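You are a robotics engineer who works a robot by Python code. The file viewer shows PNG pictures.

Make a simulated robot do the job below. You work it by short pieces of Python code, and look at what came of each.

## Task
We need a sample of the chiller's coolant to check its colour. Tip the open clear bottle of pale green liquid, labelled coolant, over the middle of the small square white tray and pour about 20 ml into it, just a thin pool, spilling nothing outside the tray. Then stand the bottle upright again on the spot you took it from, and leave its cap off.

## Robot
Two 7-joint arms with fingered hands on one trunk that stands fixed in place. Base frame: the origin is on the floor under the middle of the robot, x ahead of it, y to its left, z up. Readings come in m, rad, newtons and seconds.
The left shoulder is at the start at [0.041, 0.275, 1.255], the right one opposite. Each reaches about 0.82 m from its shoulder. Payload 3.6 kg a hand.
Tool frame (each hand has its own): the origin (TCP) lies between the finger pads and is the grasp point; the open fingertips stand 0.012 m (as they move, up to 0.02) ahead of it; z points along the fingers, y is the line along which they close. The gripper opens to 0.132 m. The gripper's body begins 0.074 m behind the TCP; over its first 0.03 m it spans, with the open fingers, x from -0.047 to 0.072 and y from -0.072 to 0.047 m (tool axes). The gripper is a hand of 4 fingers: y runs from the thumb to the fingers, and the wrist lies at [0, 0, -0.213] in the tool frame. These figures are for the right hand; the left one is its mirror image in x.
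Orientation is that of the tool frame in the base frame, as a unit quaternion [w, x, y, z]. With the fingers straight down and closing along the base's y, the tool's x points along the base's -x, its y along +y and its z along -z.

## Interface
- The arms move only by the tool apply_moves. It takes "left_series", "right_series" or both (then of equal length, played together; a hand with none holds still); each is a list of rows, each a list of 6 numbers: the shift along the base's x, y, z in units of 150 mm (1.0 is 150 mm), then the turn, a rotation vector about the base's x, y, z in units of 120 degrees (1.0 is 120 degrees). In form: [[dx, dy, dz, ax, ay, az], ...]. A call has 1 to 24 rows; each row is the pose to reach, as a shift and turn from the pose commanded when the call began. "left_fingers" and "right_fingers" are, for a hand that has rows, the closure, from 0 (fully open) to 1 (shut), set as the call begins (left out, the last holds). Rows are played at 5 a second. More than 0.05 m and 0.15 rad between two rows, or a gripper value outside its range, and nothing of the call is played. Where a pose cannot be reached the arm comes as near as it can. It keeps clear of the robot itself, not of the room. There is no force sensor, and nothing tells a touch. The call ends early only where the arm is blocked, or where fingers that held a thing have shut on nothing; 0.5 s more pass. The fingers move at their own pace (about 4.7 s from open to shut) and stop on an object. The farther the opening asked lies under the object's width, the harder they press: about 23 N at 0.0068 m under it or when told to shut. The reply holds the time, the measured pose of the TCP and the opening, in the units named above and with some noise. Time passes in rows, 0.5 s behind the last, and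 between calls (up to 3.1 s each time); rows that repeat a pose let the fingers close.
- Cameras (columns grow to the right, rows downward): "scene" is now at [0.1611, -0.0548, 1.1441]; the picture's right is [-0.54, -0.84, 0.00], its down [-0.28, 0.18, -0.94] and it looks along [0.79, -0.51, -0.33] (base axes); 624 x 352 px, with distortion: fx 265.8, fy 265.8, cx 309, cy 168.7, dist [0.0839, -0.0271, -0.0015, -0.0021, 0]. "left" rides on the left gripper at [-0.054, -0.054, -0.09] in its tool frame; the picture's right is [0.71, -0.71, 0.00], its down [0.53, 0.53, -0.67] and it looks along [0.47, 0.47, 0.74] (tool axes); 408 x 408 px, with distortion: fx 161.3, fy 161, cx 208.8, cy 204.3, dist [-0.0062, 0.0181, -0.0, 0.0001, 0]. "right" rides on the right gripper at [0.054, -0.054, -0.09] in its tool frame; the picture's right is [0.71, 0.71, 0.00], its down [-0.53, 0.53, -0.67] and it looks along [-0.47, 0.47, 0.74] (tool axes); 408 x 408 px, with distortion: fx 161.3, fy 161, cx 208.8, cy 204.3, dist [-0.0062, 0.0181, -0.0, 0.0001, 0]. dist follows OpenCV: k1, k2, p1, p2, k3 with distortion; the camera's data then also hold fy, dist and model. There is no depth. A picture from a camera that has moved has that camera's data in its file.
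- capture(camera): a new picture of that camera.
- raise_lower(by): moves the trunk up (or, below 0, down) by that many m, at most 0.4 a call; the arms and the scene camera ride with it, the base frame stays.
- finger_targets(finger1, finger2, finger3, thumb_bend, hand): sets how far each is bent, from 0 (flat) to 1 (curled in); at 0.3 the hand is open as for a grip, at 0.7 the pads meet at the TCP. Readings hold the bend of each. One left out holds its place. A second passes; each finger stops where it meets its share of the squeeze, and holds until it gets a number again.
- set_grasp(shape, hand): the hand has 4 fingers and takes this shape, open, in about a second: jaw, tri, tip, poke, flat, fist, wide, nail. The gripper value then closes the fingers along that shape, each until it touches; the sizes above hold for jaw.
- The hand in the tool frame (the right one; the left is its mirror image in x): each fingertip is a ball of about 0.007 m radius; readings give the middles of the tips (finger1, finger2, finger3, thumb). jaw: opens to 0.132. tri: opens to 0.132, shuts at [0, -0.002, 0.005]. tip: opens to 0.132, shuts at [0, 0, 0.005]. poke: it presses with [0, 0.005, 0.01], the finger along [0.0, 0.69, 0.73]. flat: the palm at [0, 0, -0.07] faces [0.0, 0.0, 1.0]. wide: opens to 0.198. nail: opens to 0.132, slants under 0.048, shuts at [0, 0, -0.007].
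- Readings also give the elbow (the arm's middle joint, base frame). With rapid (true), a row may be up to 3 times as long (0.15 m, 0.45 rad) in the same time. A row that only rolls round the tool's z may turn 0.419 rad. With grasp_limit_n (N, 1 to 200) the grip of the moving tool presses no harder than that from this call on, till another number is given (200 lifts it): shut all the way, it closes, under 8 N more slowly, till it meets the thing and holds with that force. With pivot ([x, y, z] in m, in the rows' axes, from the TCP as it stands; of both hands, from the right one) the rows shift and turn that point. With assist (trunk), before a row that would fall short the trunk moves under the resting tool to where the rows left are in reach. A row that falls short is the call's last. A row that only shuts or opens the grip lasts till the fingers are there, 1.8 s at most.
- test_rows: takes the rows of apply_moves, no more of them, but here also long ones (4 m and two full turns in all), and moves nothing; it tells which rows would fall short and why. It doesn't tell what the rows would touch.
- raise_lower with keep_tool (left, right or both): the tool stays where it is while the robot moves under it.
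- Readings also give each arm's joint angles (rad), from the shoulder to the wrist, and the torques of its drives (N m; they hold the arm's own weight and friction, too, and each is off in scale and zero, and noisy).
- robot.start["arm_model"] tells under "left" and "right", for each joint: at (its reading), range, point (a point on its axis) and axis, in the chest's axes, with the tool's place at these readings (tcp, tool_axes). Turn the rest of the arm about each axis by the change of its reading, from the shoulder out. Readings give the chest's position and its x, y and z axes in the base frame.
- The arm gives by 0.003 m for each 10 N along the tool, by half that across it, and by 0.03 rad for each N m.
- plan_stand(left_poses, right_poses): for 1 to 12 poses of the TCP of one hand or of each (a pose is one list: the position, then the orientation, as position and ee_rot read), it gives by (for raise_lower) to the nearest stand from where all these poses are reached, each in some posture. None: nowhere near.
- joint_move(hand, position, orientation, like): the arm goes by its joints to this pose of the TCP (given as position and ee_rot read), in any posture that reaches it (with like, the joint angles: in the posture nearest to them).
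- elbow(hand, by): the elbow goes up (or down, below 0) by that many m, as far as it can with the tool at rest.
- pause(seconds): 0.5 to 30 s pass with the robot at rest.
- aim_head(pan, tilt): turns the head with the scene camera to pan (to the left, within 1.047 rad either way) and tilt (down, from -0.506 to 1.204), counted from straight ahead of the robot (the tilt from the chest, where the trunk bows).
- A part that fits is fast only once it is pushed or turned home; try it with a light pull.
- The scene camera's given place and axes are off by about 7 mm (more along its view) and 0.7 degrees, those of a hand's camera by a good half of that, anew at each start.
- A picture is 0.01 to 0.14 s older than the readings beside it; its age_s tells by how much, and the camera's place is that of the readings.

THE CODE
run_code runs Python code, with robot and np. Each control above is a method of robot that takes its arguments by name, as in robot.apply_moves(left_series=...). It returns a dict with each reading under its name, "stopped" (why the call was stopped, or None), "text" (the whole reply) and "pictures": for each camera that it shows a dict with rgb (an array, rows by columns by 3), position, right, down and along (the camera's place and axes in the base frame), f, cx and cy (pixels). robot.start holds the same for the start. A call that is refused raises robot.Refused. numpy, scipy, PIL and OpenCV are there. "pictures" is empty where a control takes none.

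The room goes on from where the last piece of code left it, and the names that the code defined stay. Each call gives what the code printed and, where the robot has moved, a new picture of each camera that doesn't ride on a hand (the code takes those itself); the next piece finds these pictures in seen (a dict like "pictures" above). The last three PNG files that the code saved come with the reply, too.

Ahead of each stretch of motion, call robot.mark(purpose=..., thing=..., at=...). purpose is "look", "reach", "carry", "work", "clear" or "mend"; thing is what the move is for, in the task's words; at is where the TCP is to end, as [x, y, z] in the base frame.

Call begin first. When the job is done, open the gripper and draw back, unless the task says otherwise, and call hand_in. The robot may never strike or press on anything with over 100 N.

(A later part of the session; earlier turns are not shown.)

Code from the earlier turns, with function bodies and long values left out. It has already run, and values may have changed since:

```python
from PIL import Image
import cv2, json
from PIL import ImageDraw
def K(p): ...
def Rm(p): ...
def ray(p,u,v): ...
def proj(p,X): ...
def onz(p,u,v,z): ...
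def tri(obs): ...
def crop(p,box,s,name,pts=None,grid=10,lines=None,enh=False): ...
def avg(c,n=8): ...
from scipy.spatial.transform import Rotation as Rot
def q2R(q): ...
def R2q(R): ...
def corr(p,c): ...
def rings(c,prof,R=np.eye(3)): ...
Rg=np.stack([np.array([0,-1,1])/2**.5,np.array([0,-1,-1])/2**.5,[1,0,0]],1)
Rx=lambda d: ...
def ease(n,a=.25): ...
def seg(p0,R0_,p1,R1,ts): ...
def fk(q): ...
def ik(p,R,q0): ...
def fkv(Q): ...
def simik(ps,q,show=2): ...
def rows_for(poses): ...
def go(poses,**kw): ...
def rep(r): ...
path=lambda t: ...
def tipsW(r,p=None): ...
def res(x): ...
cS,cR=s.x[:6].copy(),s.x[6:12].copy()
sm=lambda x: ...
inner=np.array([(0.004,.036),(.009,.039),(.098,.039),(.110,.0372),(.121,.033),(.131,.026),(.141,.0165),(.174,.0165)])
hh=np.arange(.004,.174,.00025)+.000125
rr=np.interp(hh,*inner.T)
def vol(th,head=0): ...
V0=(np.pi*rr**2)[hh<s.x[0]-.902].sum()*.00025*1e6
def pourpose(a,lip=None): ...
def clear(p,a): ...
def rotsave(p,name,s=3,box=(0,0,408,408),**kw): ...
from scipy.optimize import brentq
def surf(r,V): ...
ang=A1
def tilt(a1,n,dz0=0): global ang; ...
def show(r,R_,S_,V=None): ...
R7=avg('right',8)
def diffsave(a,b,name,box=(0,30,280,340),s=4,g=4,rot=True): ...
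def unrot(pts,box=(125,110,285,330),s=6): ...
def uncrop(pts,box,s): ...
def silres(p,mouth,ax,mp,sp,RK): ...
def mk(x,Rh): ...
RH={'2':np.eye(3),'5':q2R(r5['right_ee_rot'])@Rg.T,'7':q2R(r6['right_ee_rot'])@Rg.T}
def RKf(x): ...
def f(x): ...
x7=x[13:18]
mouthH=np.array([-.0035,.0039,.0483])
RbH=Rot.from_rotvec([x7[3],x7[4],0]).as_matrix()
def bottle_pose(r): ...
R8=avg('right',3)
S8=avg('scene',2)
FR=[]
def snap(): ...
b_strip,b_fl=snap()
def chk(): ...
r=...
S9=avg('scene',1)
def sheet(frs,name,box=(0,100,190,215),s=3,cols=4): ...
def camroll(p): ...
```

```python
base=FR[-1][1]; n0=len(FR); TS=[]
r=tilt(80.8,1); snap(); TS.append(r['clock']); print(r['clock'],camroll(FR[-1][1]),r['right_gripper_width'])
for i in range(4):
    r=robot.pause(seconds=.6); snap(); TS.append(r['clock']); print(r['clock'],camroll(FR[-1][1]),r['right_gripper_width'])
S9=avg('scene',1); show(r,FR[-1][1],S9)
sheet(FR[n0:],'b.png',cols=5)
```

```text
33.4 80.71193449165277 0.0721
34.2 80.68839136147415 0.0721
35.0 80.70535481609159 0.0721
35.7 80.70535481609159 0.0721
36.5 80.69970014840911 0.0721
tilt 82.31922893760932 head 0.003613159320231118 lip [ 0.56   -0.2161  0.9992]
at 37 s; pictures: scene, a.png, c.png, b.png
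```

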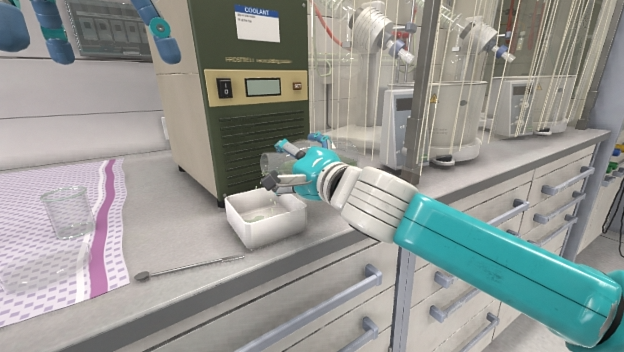

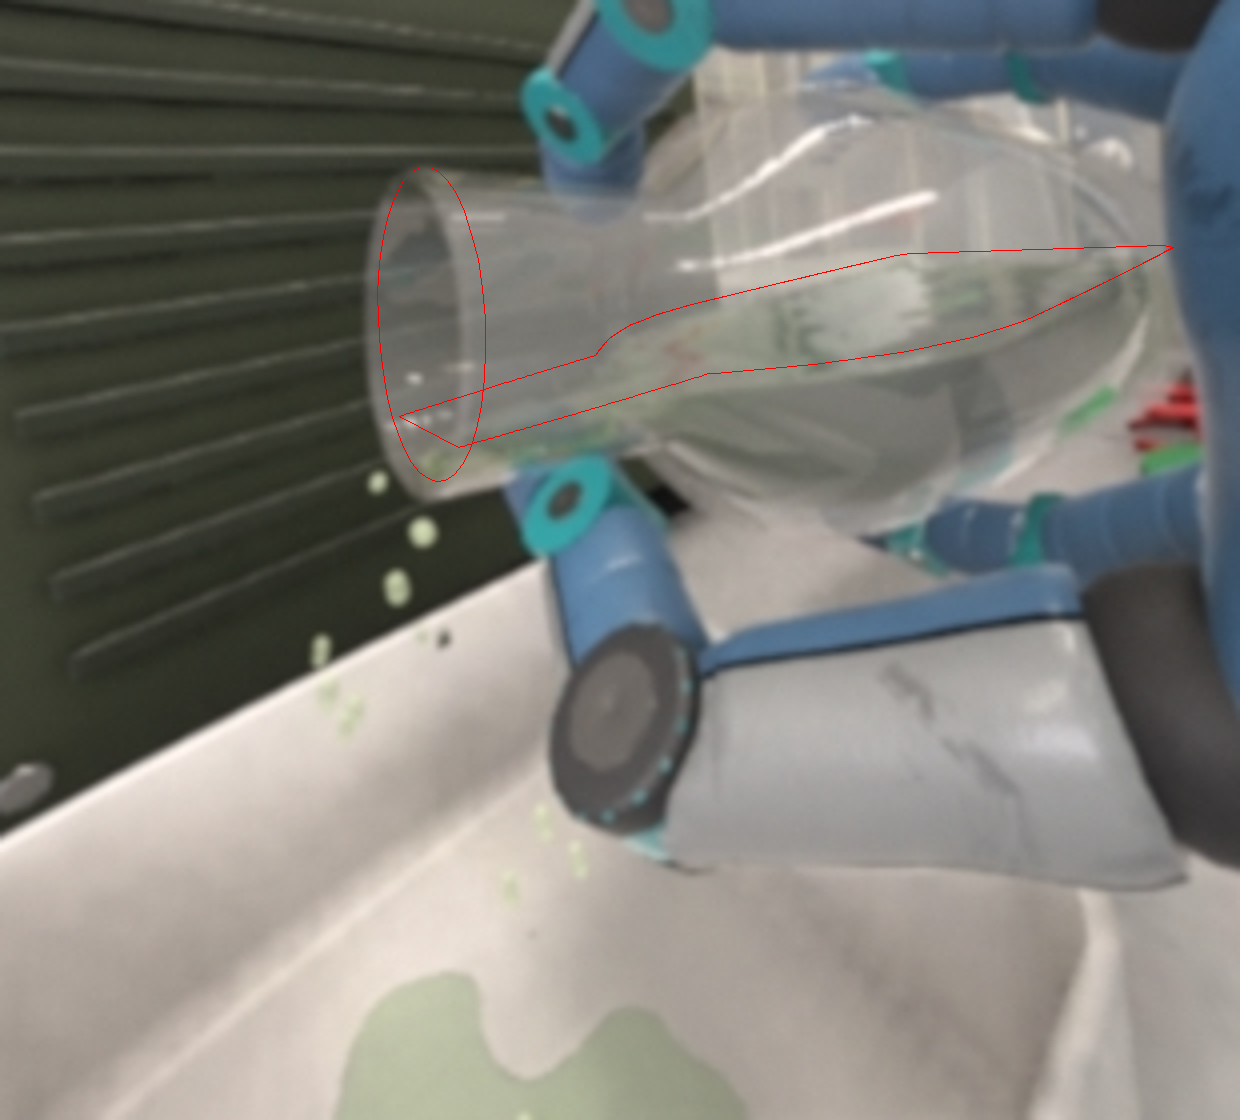

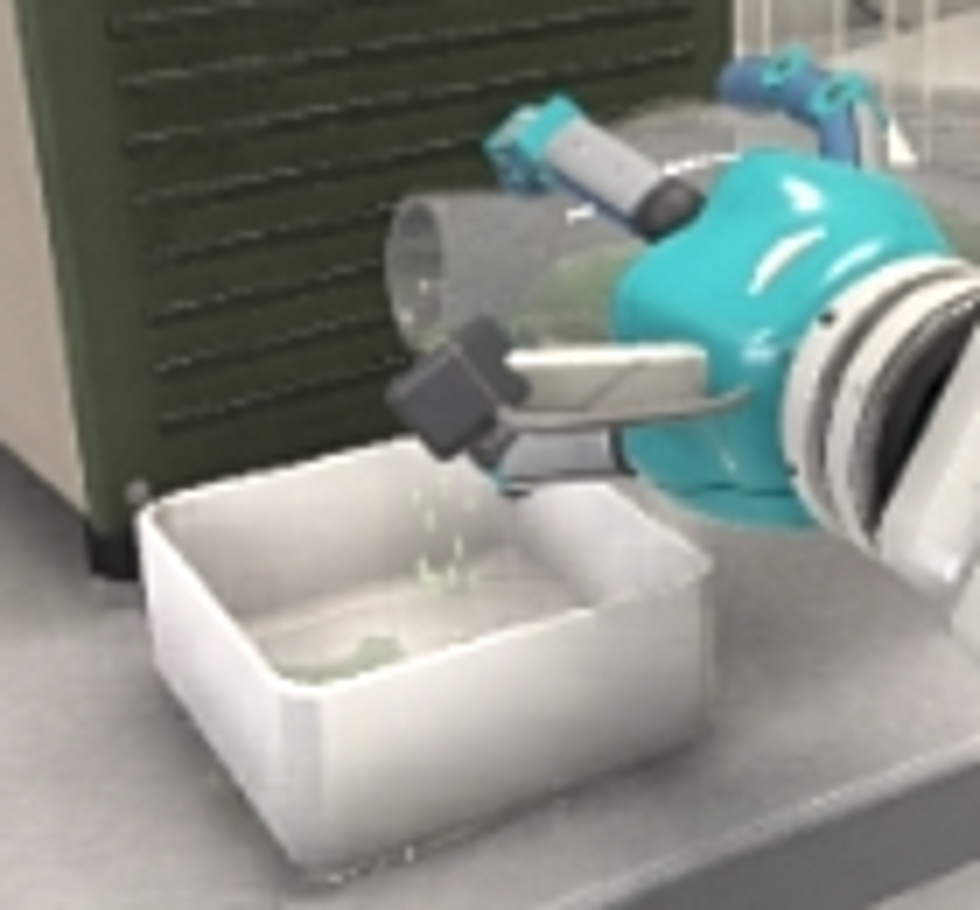

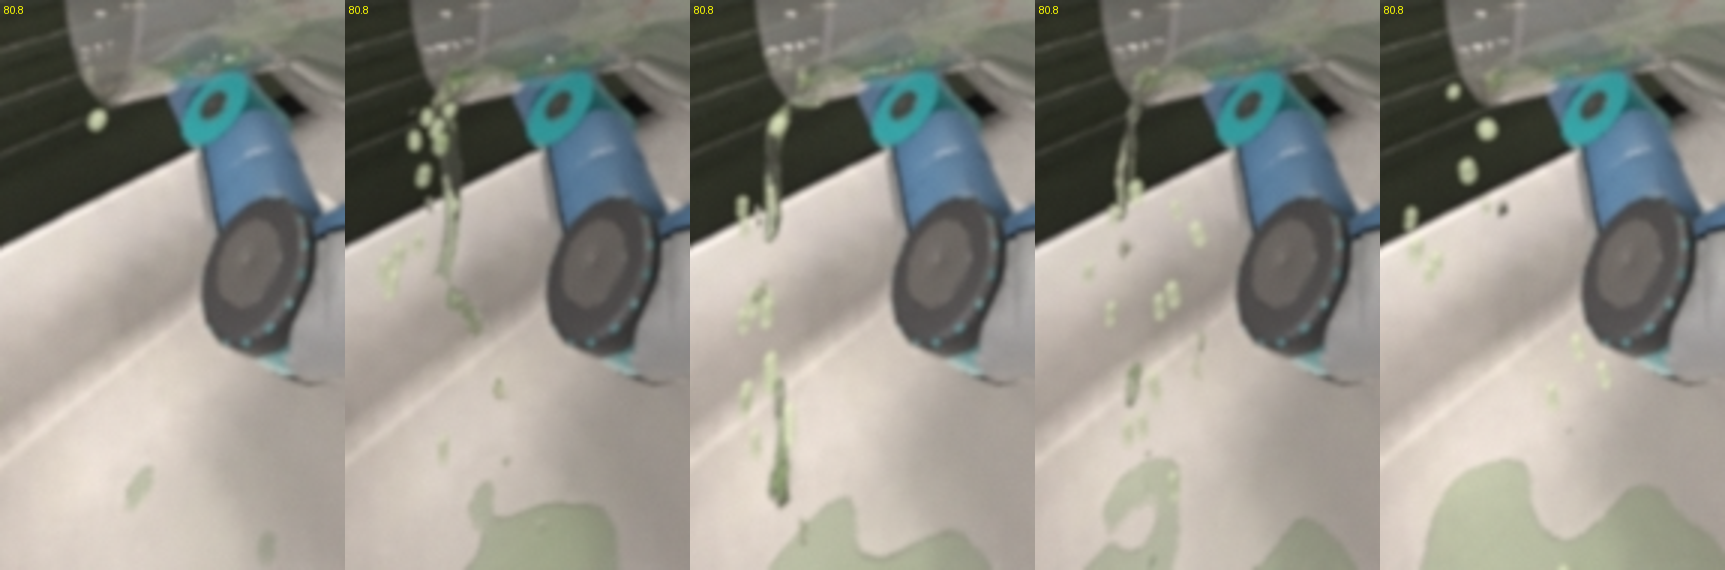

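```python
S10=avg('scene',4); snap()
crop(S10,(215,195,315,265),12,'a.png',grid=0)
crop(S8,(215,195,315,265),12,'b.png',grid=0)
rotsave(FR[-1][1],'c.png',s=4,box=(0,30,280,380))
```

```text
at 40 s; pictures: a.png, b.png, c.png
```

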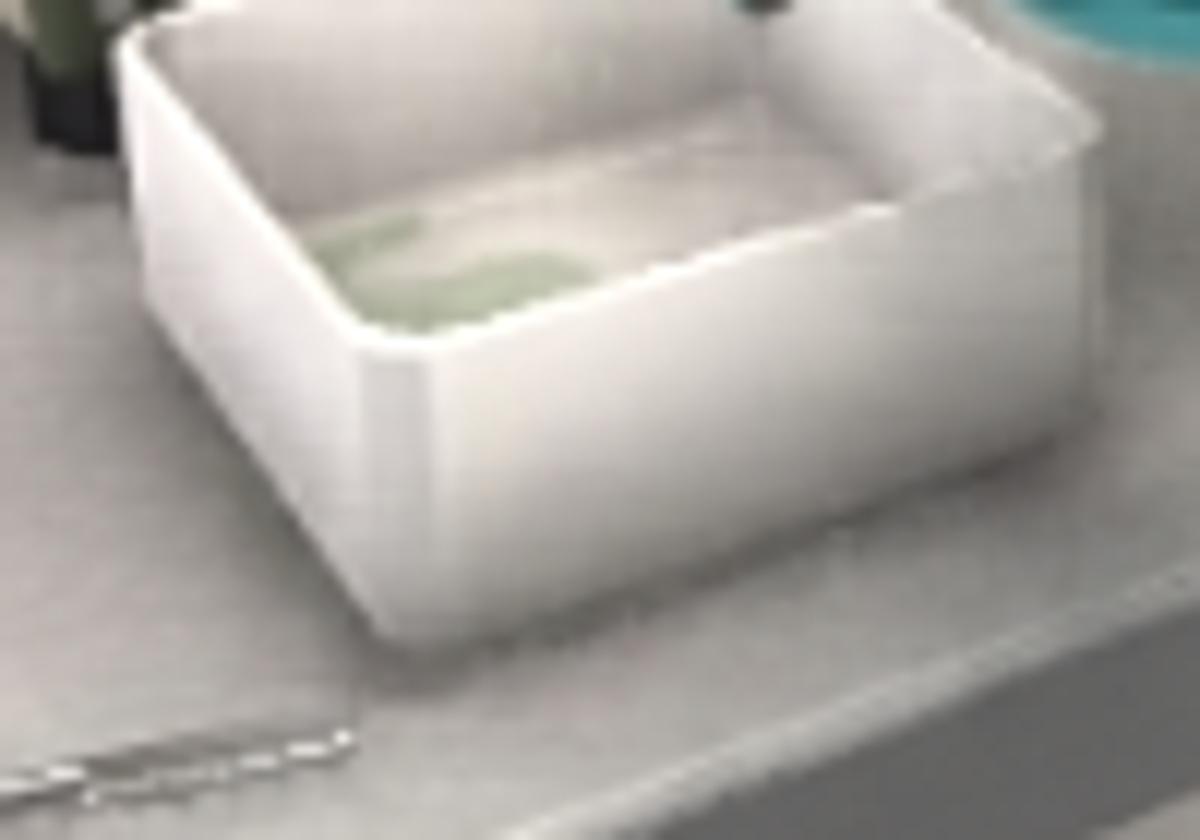

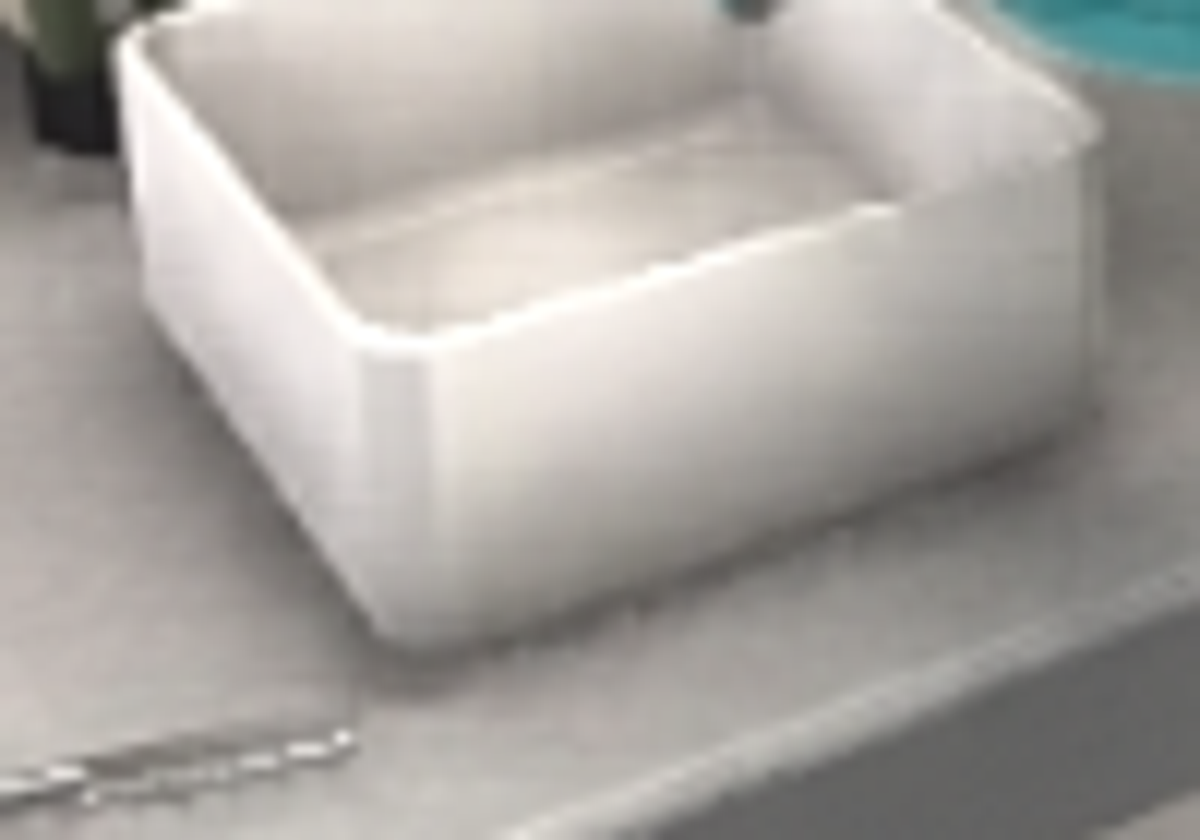

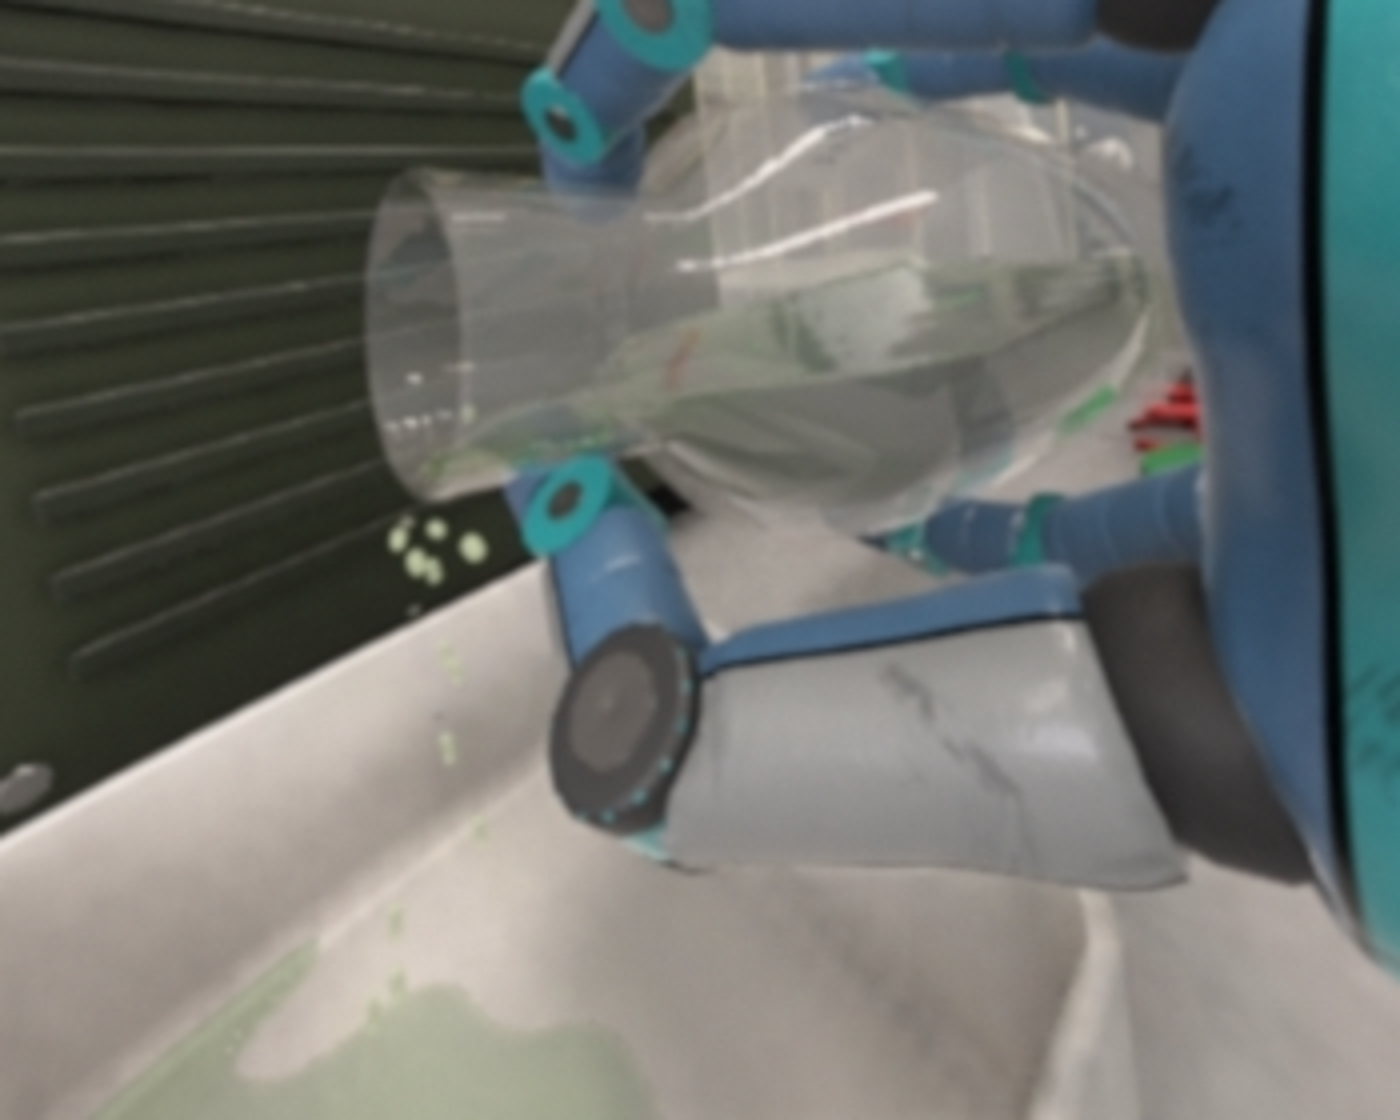

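```python
snap(); S11=avg('scene',1)
def levelprof(p,v0,v1,slope):
    a=p['rgb'].astype(np.float32).mean(2); us=np.arange(172,200,.1)
    return us,np.mean([np.interp(us+slope*(v-(v0+v1)/2),np.arange(408),a[v]) for v in range(v0,v1+1)],0)
def level(p,v0=226,v1=244,slope=.11):
    us,pr=levelprof(p,v0,v1,slope); g=np.gradient(cv2.GaussianBlur(pr[None],(0,0),6)[0]); return round(us[g.argmax()],2)
for a,p in FR[7:]: print(a,round(camroll(p),2),level(p),level(p,208,224,.09),level(p,246,262,.2))
sheet([FR[n0-1]]+FR[n0:],'a.png',box=(150,125,235,320),s=4,cols=2)
rotsave(FR[-1][1],'c.png',s=4,box=(0,30,280,380))
crop(S11,(215,175,315,265),9,'b.png',grid=0)
```

```text
79.8 79.56 183.7 181.7 186.6
79.8 79.56 184.4 182.0 187.5
79.8 79.59 184.0 182.1 187.1
79.8 79.59 184.0 182.1 187.1
79.8 79.59 184.0 182.2 187.1
80.8 80.71 186.0 184.0 188.6
80.8 80.69 185.6 183.6 188.3
80.8 80.71 184.5 182.9 192.8
80.8 80.71 185.5 182.9 187.4
80.8 80.7 184.2 182.3 187.0
80.8 80.71 183.9 182.1 186.9
80.8 80.71 183.9 182.1 186.8
at 41 s; pictures: a.png, c.png, b.png
```

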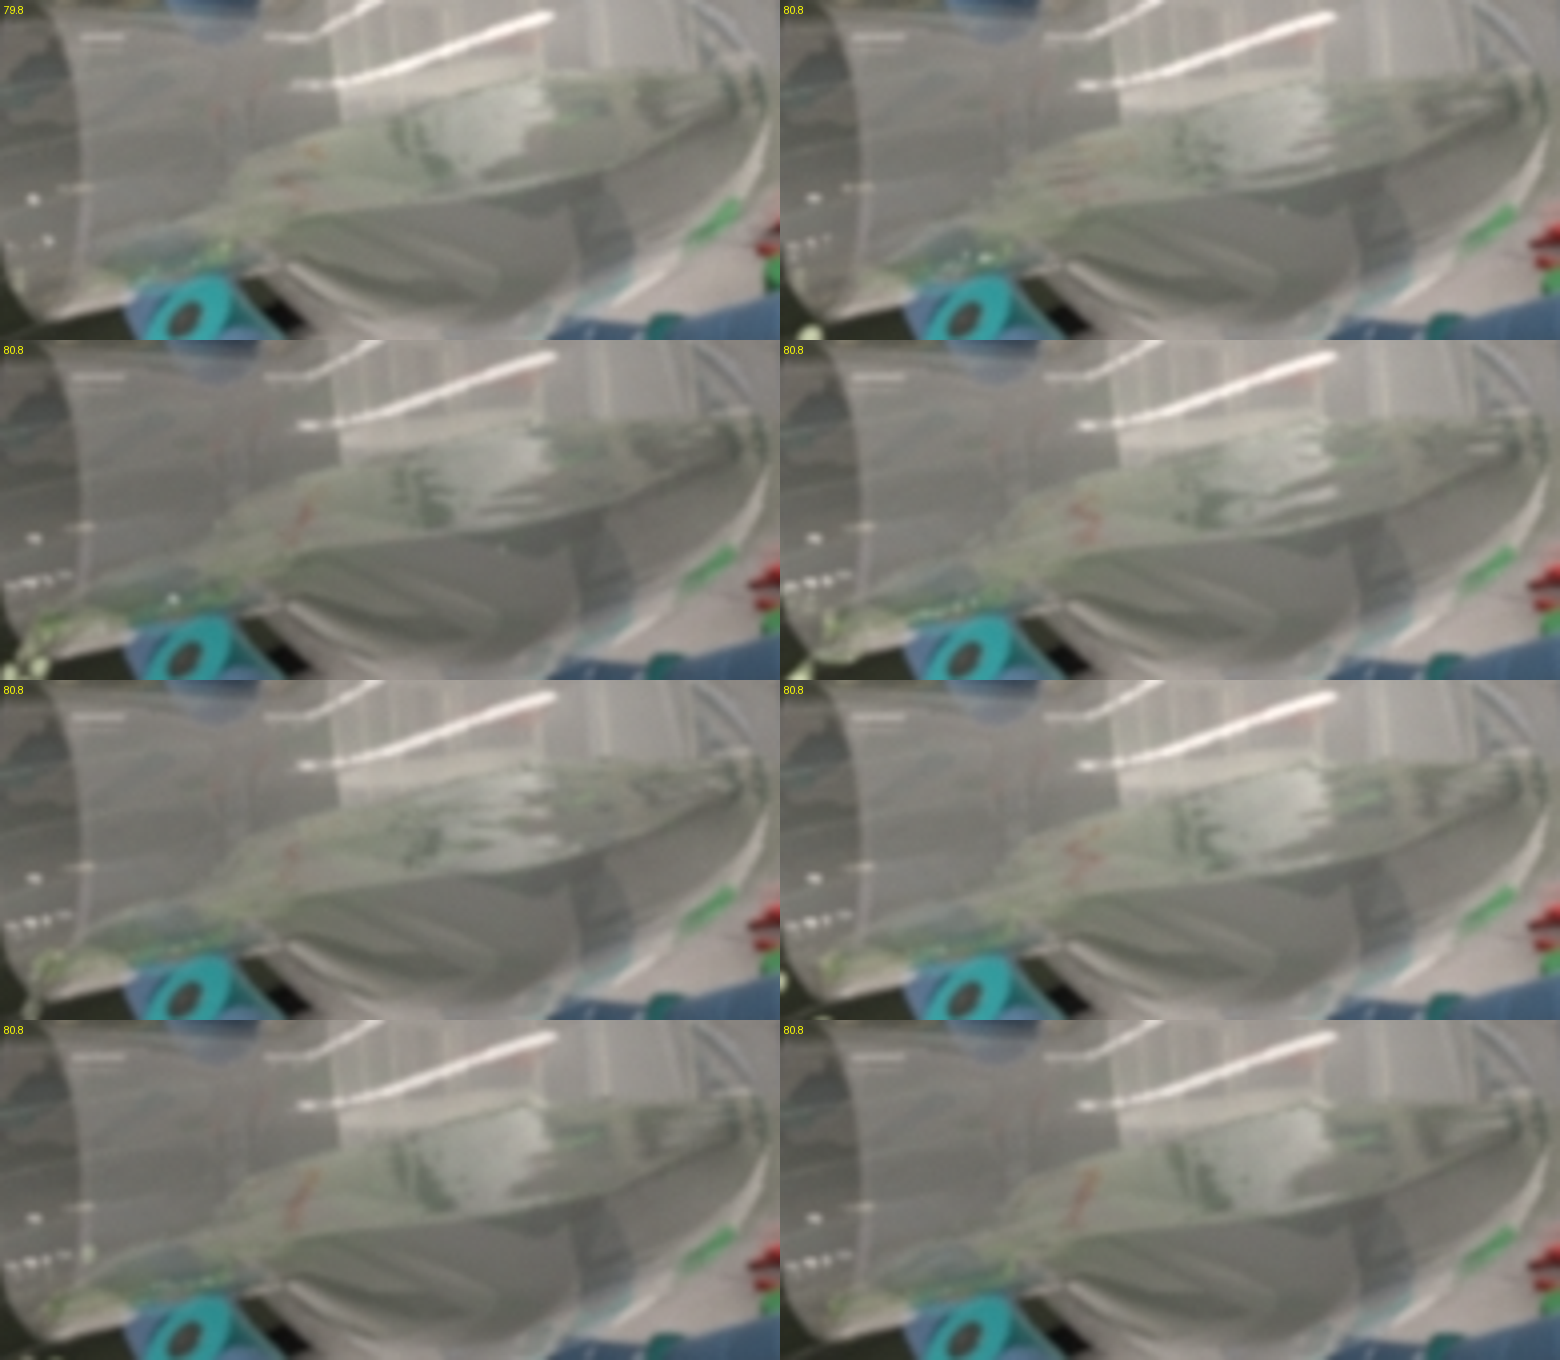

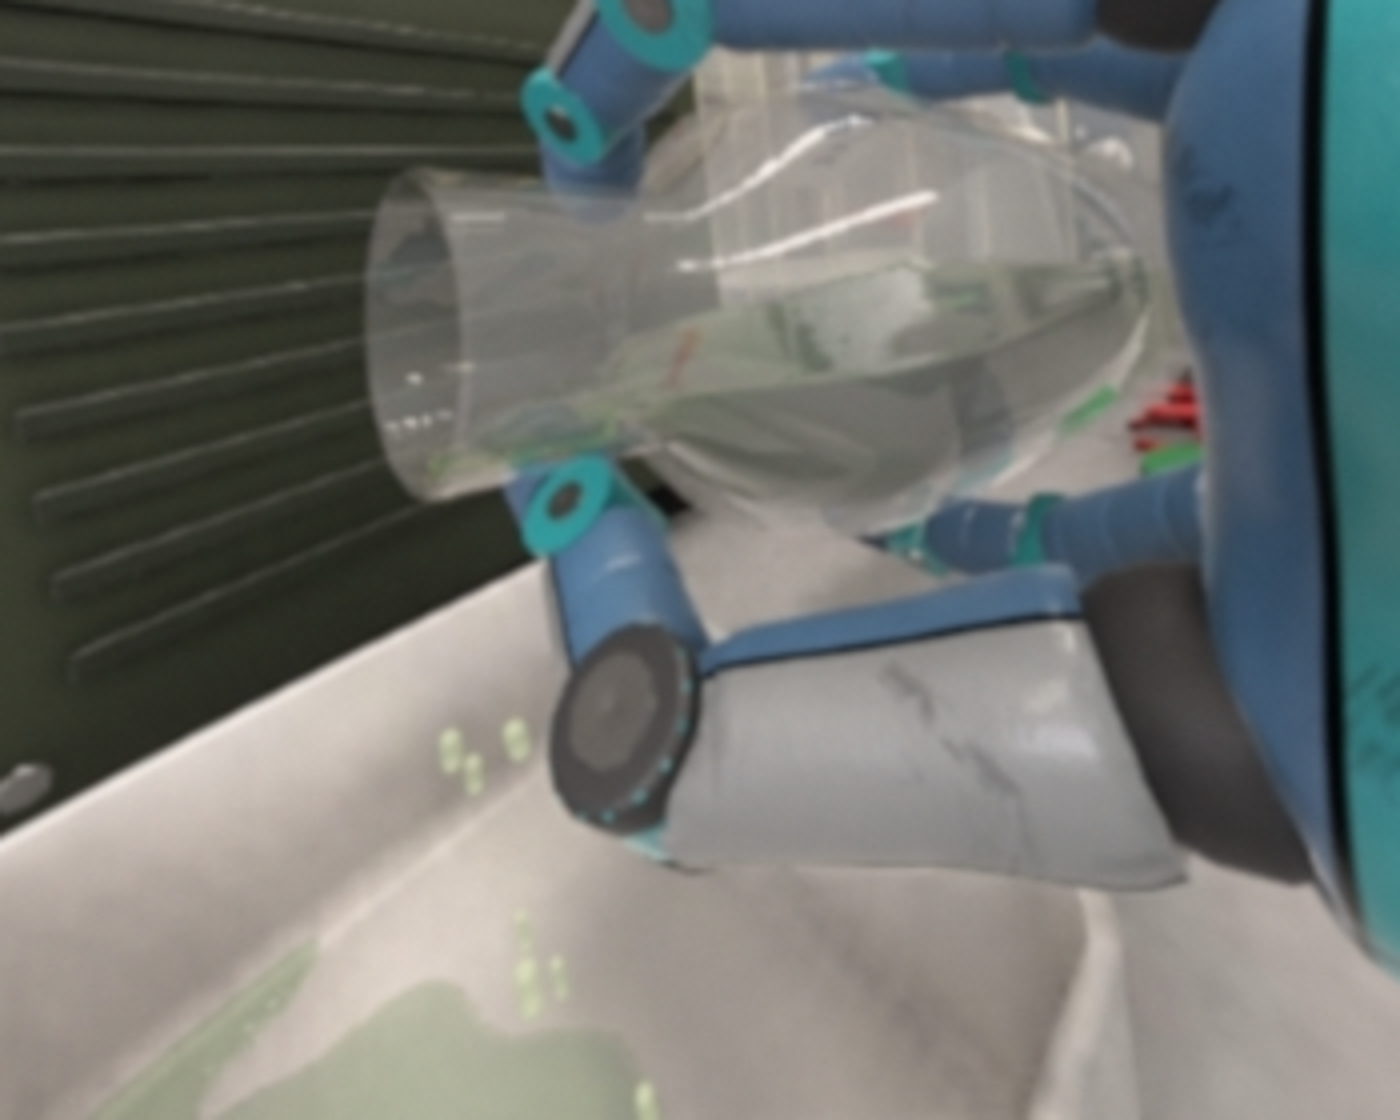

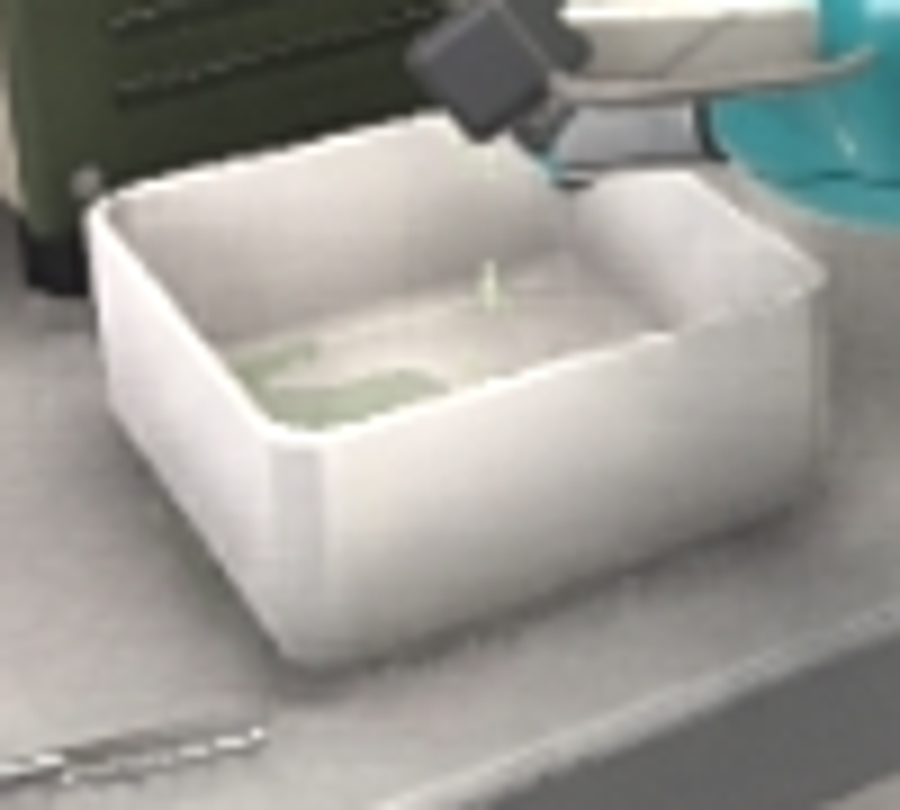

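```python
C7=corr(R7,cR); mo7,ax7=mk(x7,RH['7']); Rb7=RH['7']@RbH; c7=mo7-ax7*.174; roll7=camroll(R7); th7=np.degrees(np.arccos(ax7[2]))
def predu(roll,V,vs=(235,216,254),side=-1):
    th=th7+roll-roll7; t=np.radians(th); head=brentq(lambda h:vol(th,h)-V,-.1,.03)
    d=(inner[-1,1]*np.sin(t)-head-(.174-hh)*np.cos(t))/np.sin(t); ok=np.abs(d)<rr
    uv=proj(C7,c7+np.c_[side*np.sqrt(rr[ok]**2-d[ok]**2),d[ok],hh[ok]]@Rb7.T); o=np.argsort(uv[:,1])
    return np.interp(vs,uv[o,1],uv[o,0])
def lev3(p): return np.array([level(p),level(p,208,224,.09),level(p,246,262,.2)])
def estV(p):
    ro=camroll(p); a,b=predu(ro,300),predu(ro,280); return np.round(300-20*(a-lev3(p))/(a-b),1)
print('px per 20 ml',predu(80.7,300)-predu(80.7,280),'px per deg',predu(80.6,300)-predu(79.6,300))
snap()
for p in [R7,R8]+[f[1] for f in FR]: print(round(camroll(p),2),lev3(p),estV(p))
rotsave(FR[-1][1],'c.png',s=4,box=(0,30,280,380))
```

```text
px per 20 ml [3.2281 3.1304 3.2126] px per deg [1.6607 1.8244 1.3935]
76.1 [177.8 175.5 181.5] [303.  305.1 301.4]
77.97 [181.2 179.2 185. ] [304.3 307.  306.2]
77.96 [181.3 179.3 184.8] [305.  307.8 305. ]
78.5 [181.4 179.3 184.9] [300.  301.3 300.8]
78.5 [181.5 179.4 184.8] [300.5 301.9 300.1]
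79.08 [183.4 181.1 186.7] [306.2 306.  306.8]
79.09 [183.4 181.1 186.5] [306.2 306.  305.5]
79.08 [183.1 181.2 186.5] [304.4 306.7 305.5]
79.08 [183.1 181.2 186.5] [304.4 306.7 305.5]
79.56 [183.7 181.7 186.6] [303.2 304.4 302. ]
79.56 [184.4 182.  187.5] [307.5 306.2 307.6]
79.59 [184.  182.1 187.1] [304.7 306.5 304.8]
79.59 [184.  182.1 187.1] [304.7 306.5 304.8]
79.59 [184.  182.2 187.1] [304.7 307.2 304.8]
80.71 [186.  184.  188.6] [305.6 305.5 304.5]
80.69 [185.6 183.6 188.3] [303.3 303.3 302.8]
80.71 [184.5 182.9 192.8] [296.3 298.6 330.7]
80.71 [185.5 182.9 187.4] [302.5 298.6 297. ]
80.7 [184.2 182.3 187. ] [294.5 294.8 294.6]
80.71 [183.9 182.1 186.9] [292.6 293.5 293.9]
80.71 [183.9 182.1 186.8] [292.6 293.5 293.3]
80.71 [183.9 182.1 186.8] [292.6 293.5 293.3]
at 41 s; pictures: c.png
```

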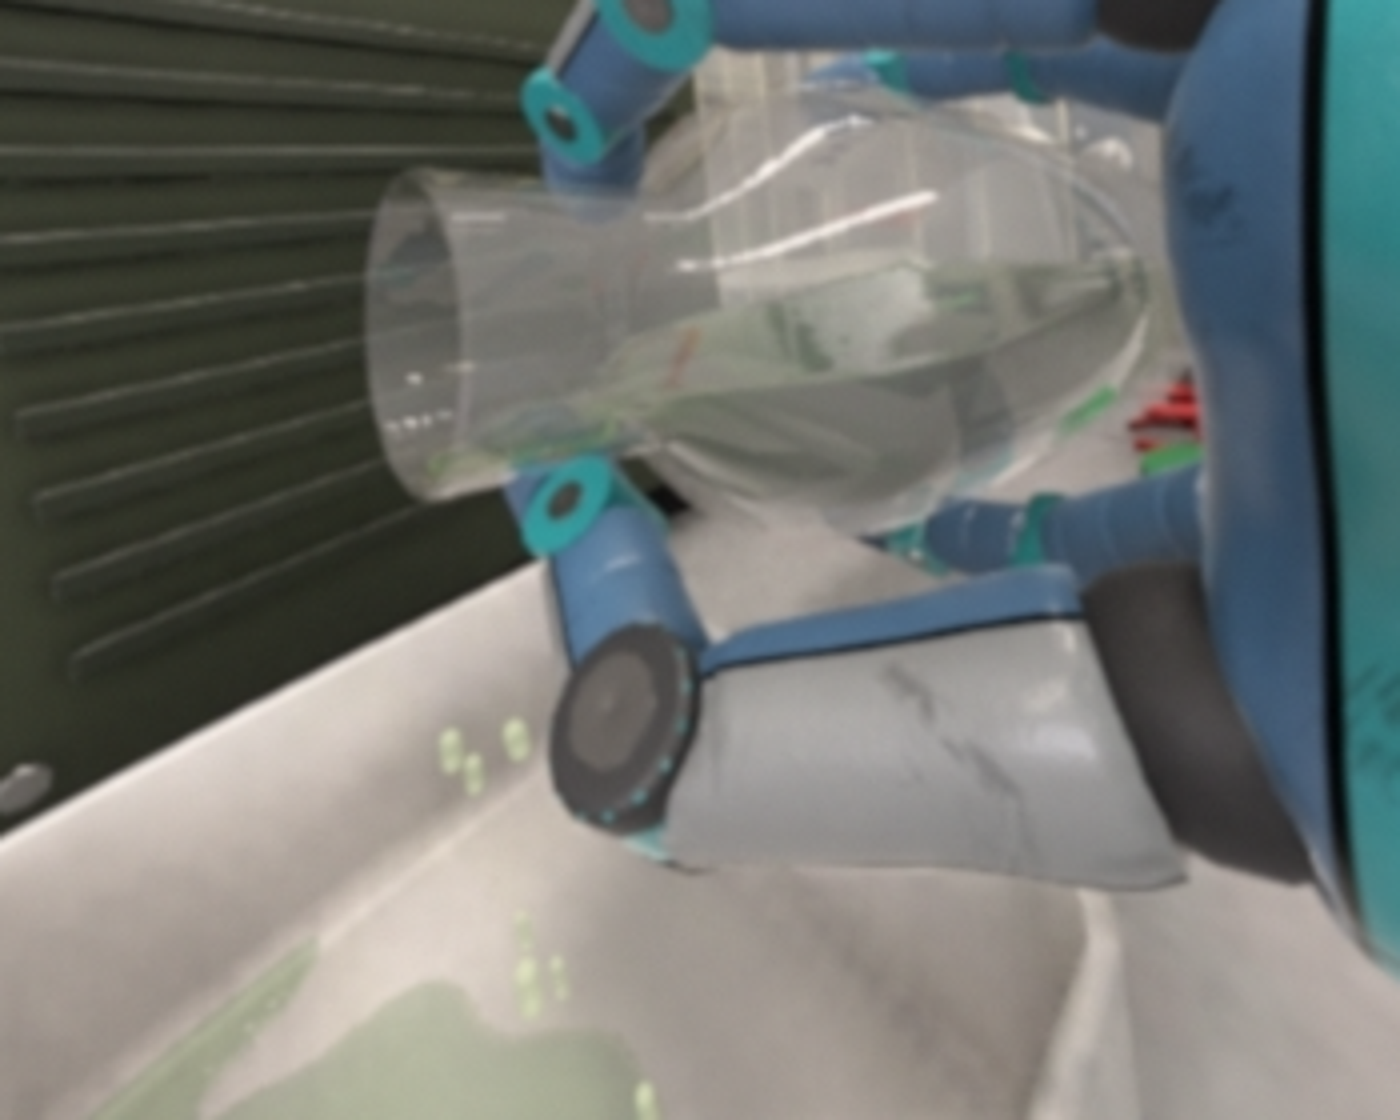

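```python
n1=len(FR)
r=tilt(81.35,1); t0=r['clock']; est=[]
for i in range(12):
    snap(); e=305.5-np.median(estV(FR[-1][1])); est.append(e); print(r['clock'],round(camroll(FR[-1][1]),2),estV(FR[-1][1]),round(e,1),r['right_gripper_width'])
    if i>=2 and np.mean(est[-2:])>=19.0: break
    r=robot.pause(seconds=.5)
r=tilt(76,4); rep(r); r12=r; snap()
sheet(FR[n1:][-10:],'b.png',cols=5)
```

```text
41.0 81.49 [290.8 290.7 319.5] 14.7 0.0721
41.7 81.5 [290.7 290.  293.3] 14.8 0.0721
42.4 81.5 [286.3 286.8 289. ] 18.7 0.0721
43.1 81.5 [283.9 284.3 285.2] 21.2 0.0721
t 44.2 stopped None pos [0.5641, -0.2674, 1.0083] err [0.0001 0.0004 0.003 ] roterr deg [-0.3344  0.1128 -0.1994]
w 0.0721 tips [[0.025, 0.0, 0.0047], [-0.0008, 0.0582, 0.0049], [-0.0673, 0.0002, 0.0032], [-0.0001, -0.0374, 0.005]] q [0.15, 0.384, -0.33, 1.92, -0.604, -0.585, 1.977] tq [11.01, 2.53, 4.06, 7.13, -1.21, 1.17, -0.07] elbow [0.0936, -0.387, 0.9417] []
at 44 s; pictures: scene, b.png
```

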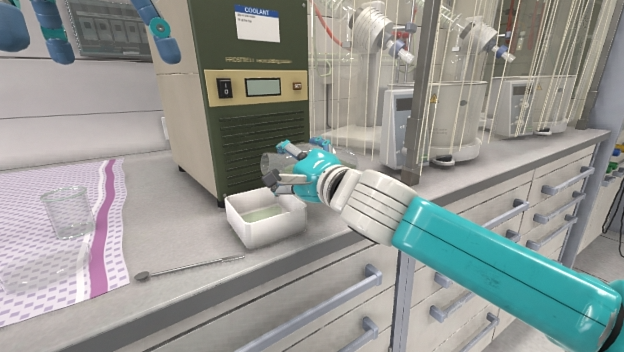

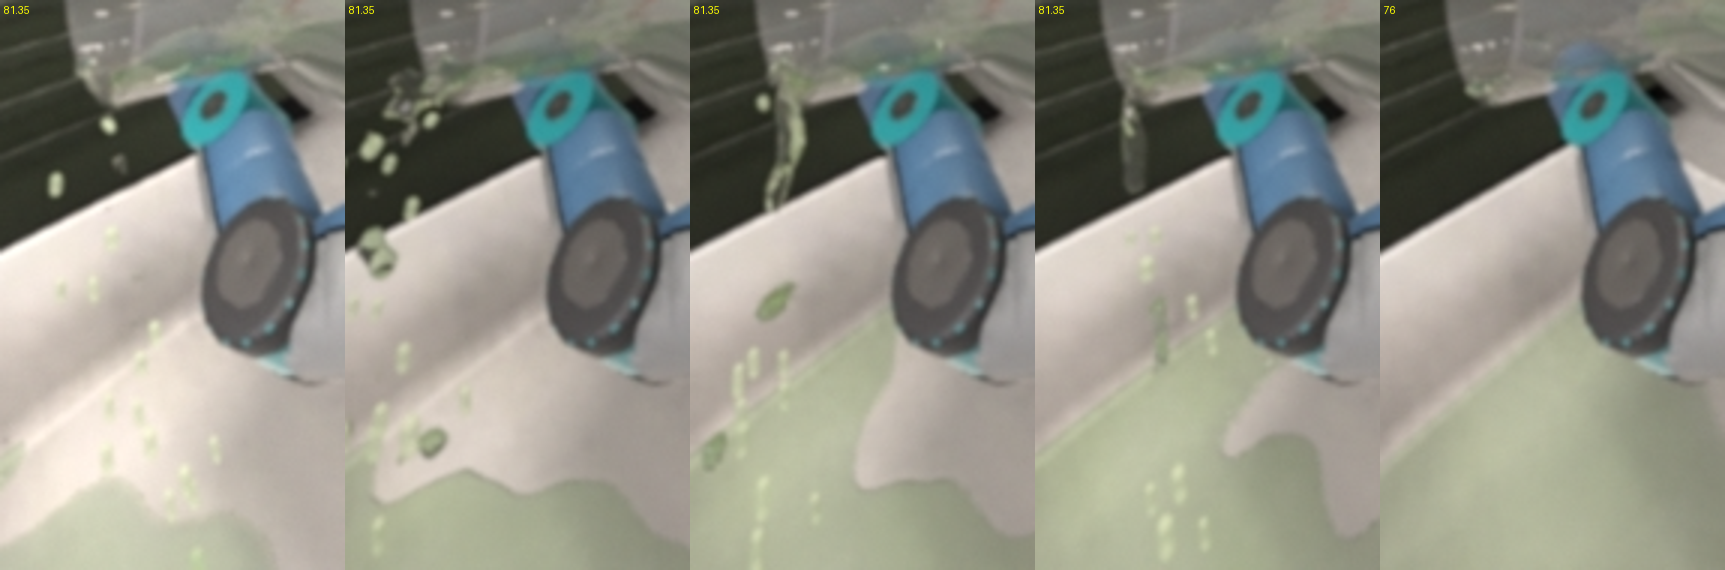

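```python
for i in range(4):
    snap(); print(round(camroll(FR[-1][1]),2),lev3(FR[-1][1]),estV(FR[-1][1]))
print('before',round(camroll(R7),2),lev3(R7),estV(R7))
R12=avg('right',6); S12=avg('scene',4)
rotsave(R12,'a.png',s=4,box=(0,30,280,380))
sheet([('before',R7),('after',R12)],'b.png',box=(145,115,245,325),s=6,cols=1)
crop(S12,(205,165,345,265),8,'c.png',grid=0)
```

```text
76.09 [174.6 172.8 177.9] [282.8 287.  278.8]
76.09 [174.6 172.8 177.9] [282.8 287.  278.8]
76.09 [174.6 172.8 177.8] [282.8 287.  278.2]
76.09 [174.6 172.8 177.9] [282.8 287.  278.8]
before 76.1 [177.8 175.5 181.5] [303.  305.1 301.4]
at 45 s; pictures: a.png, b.png, c.png
```

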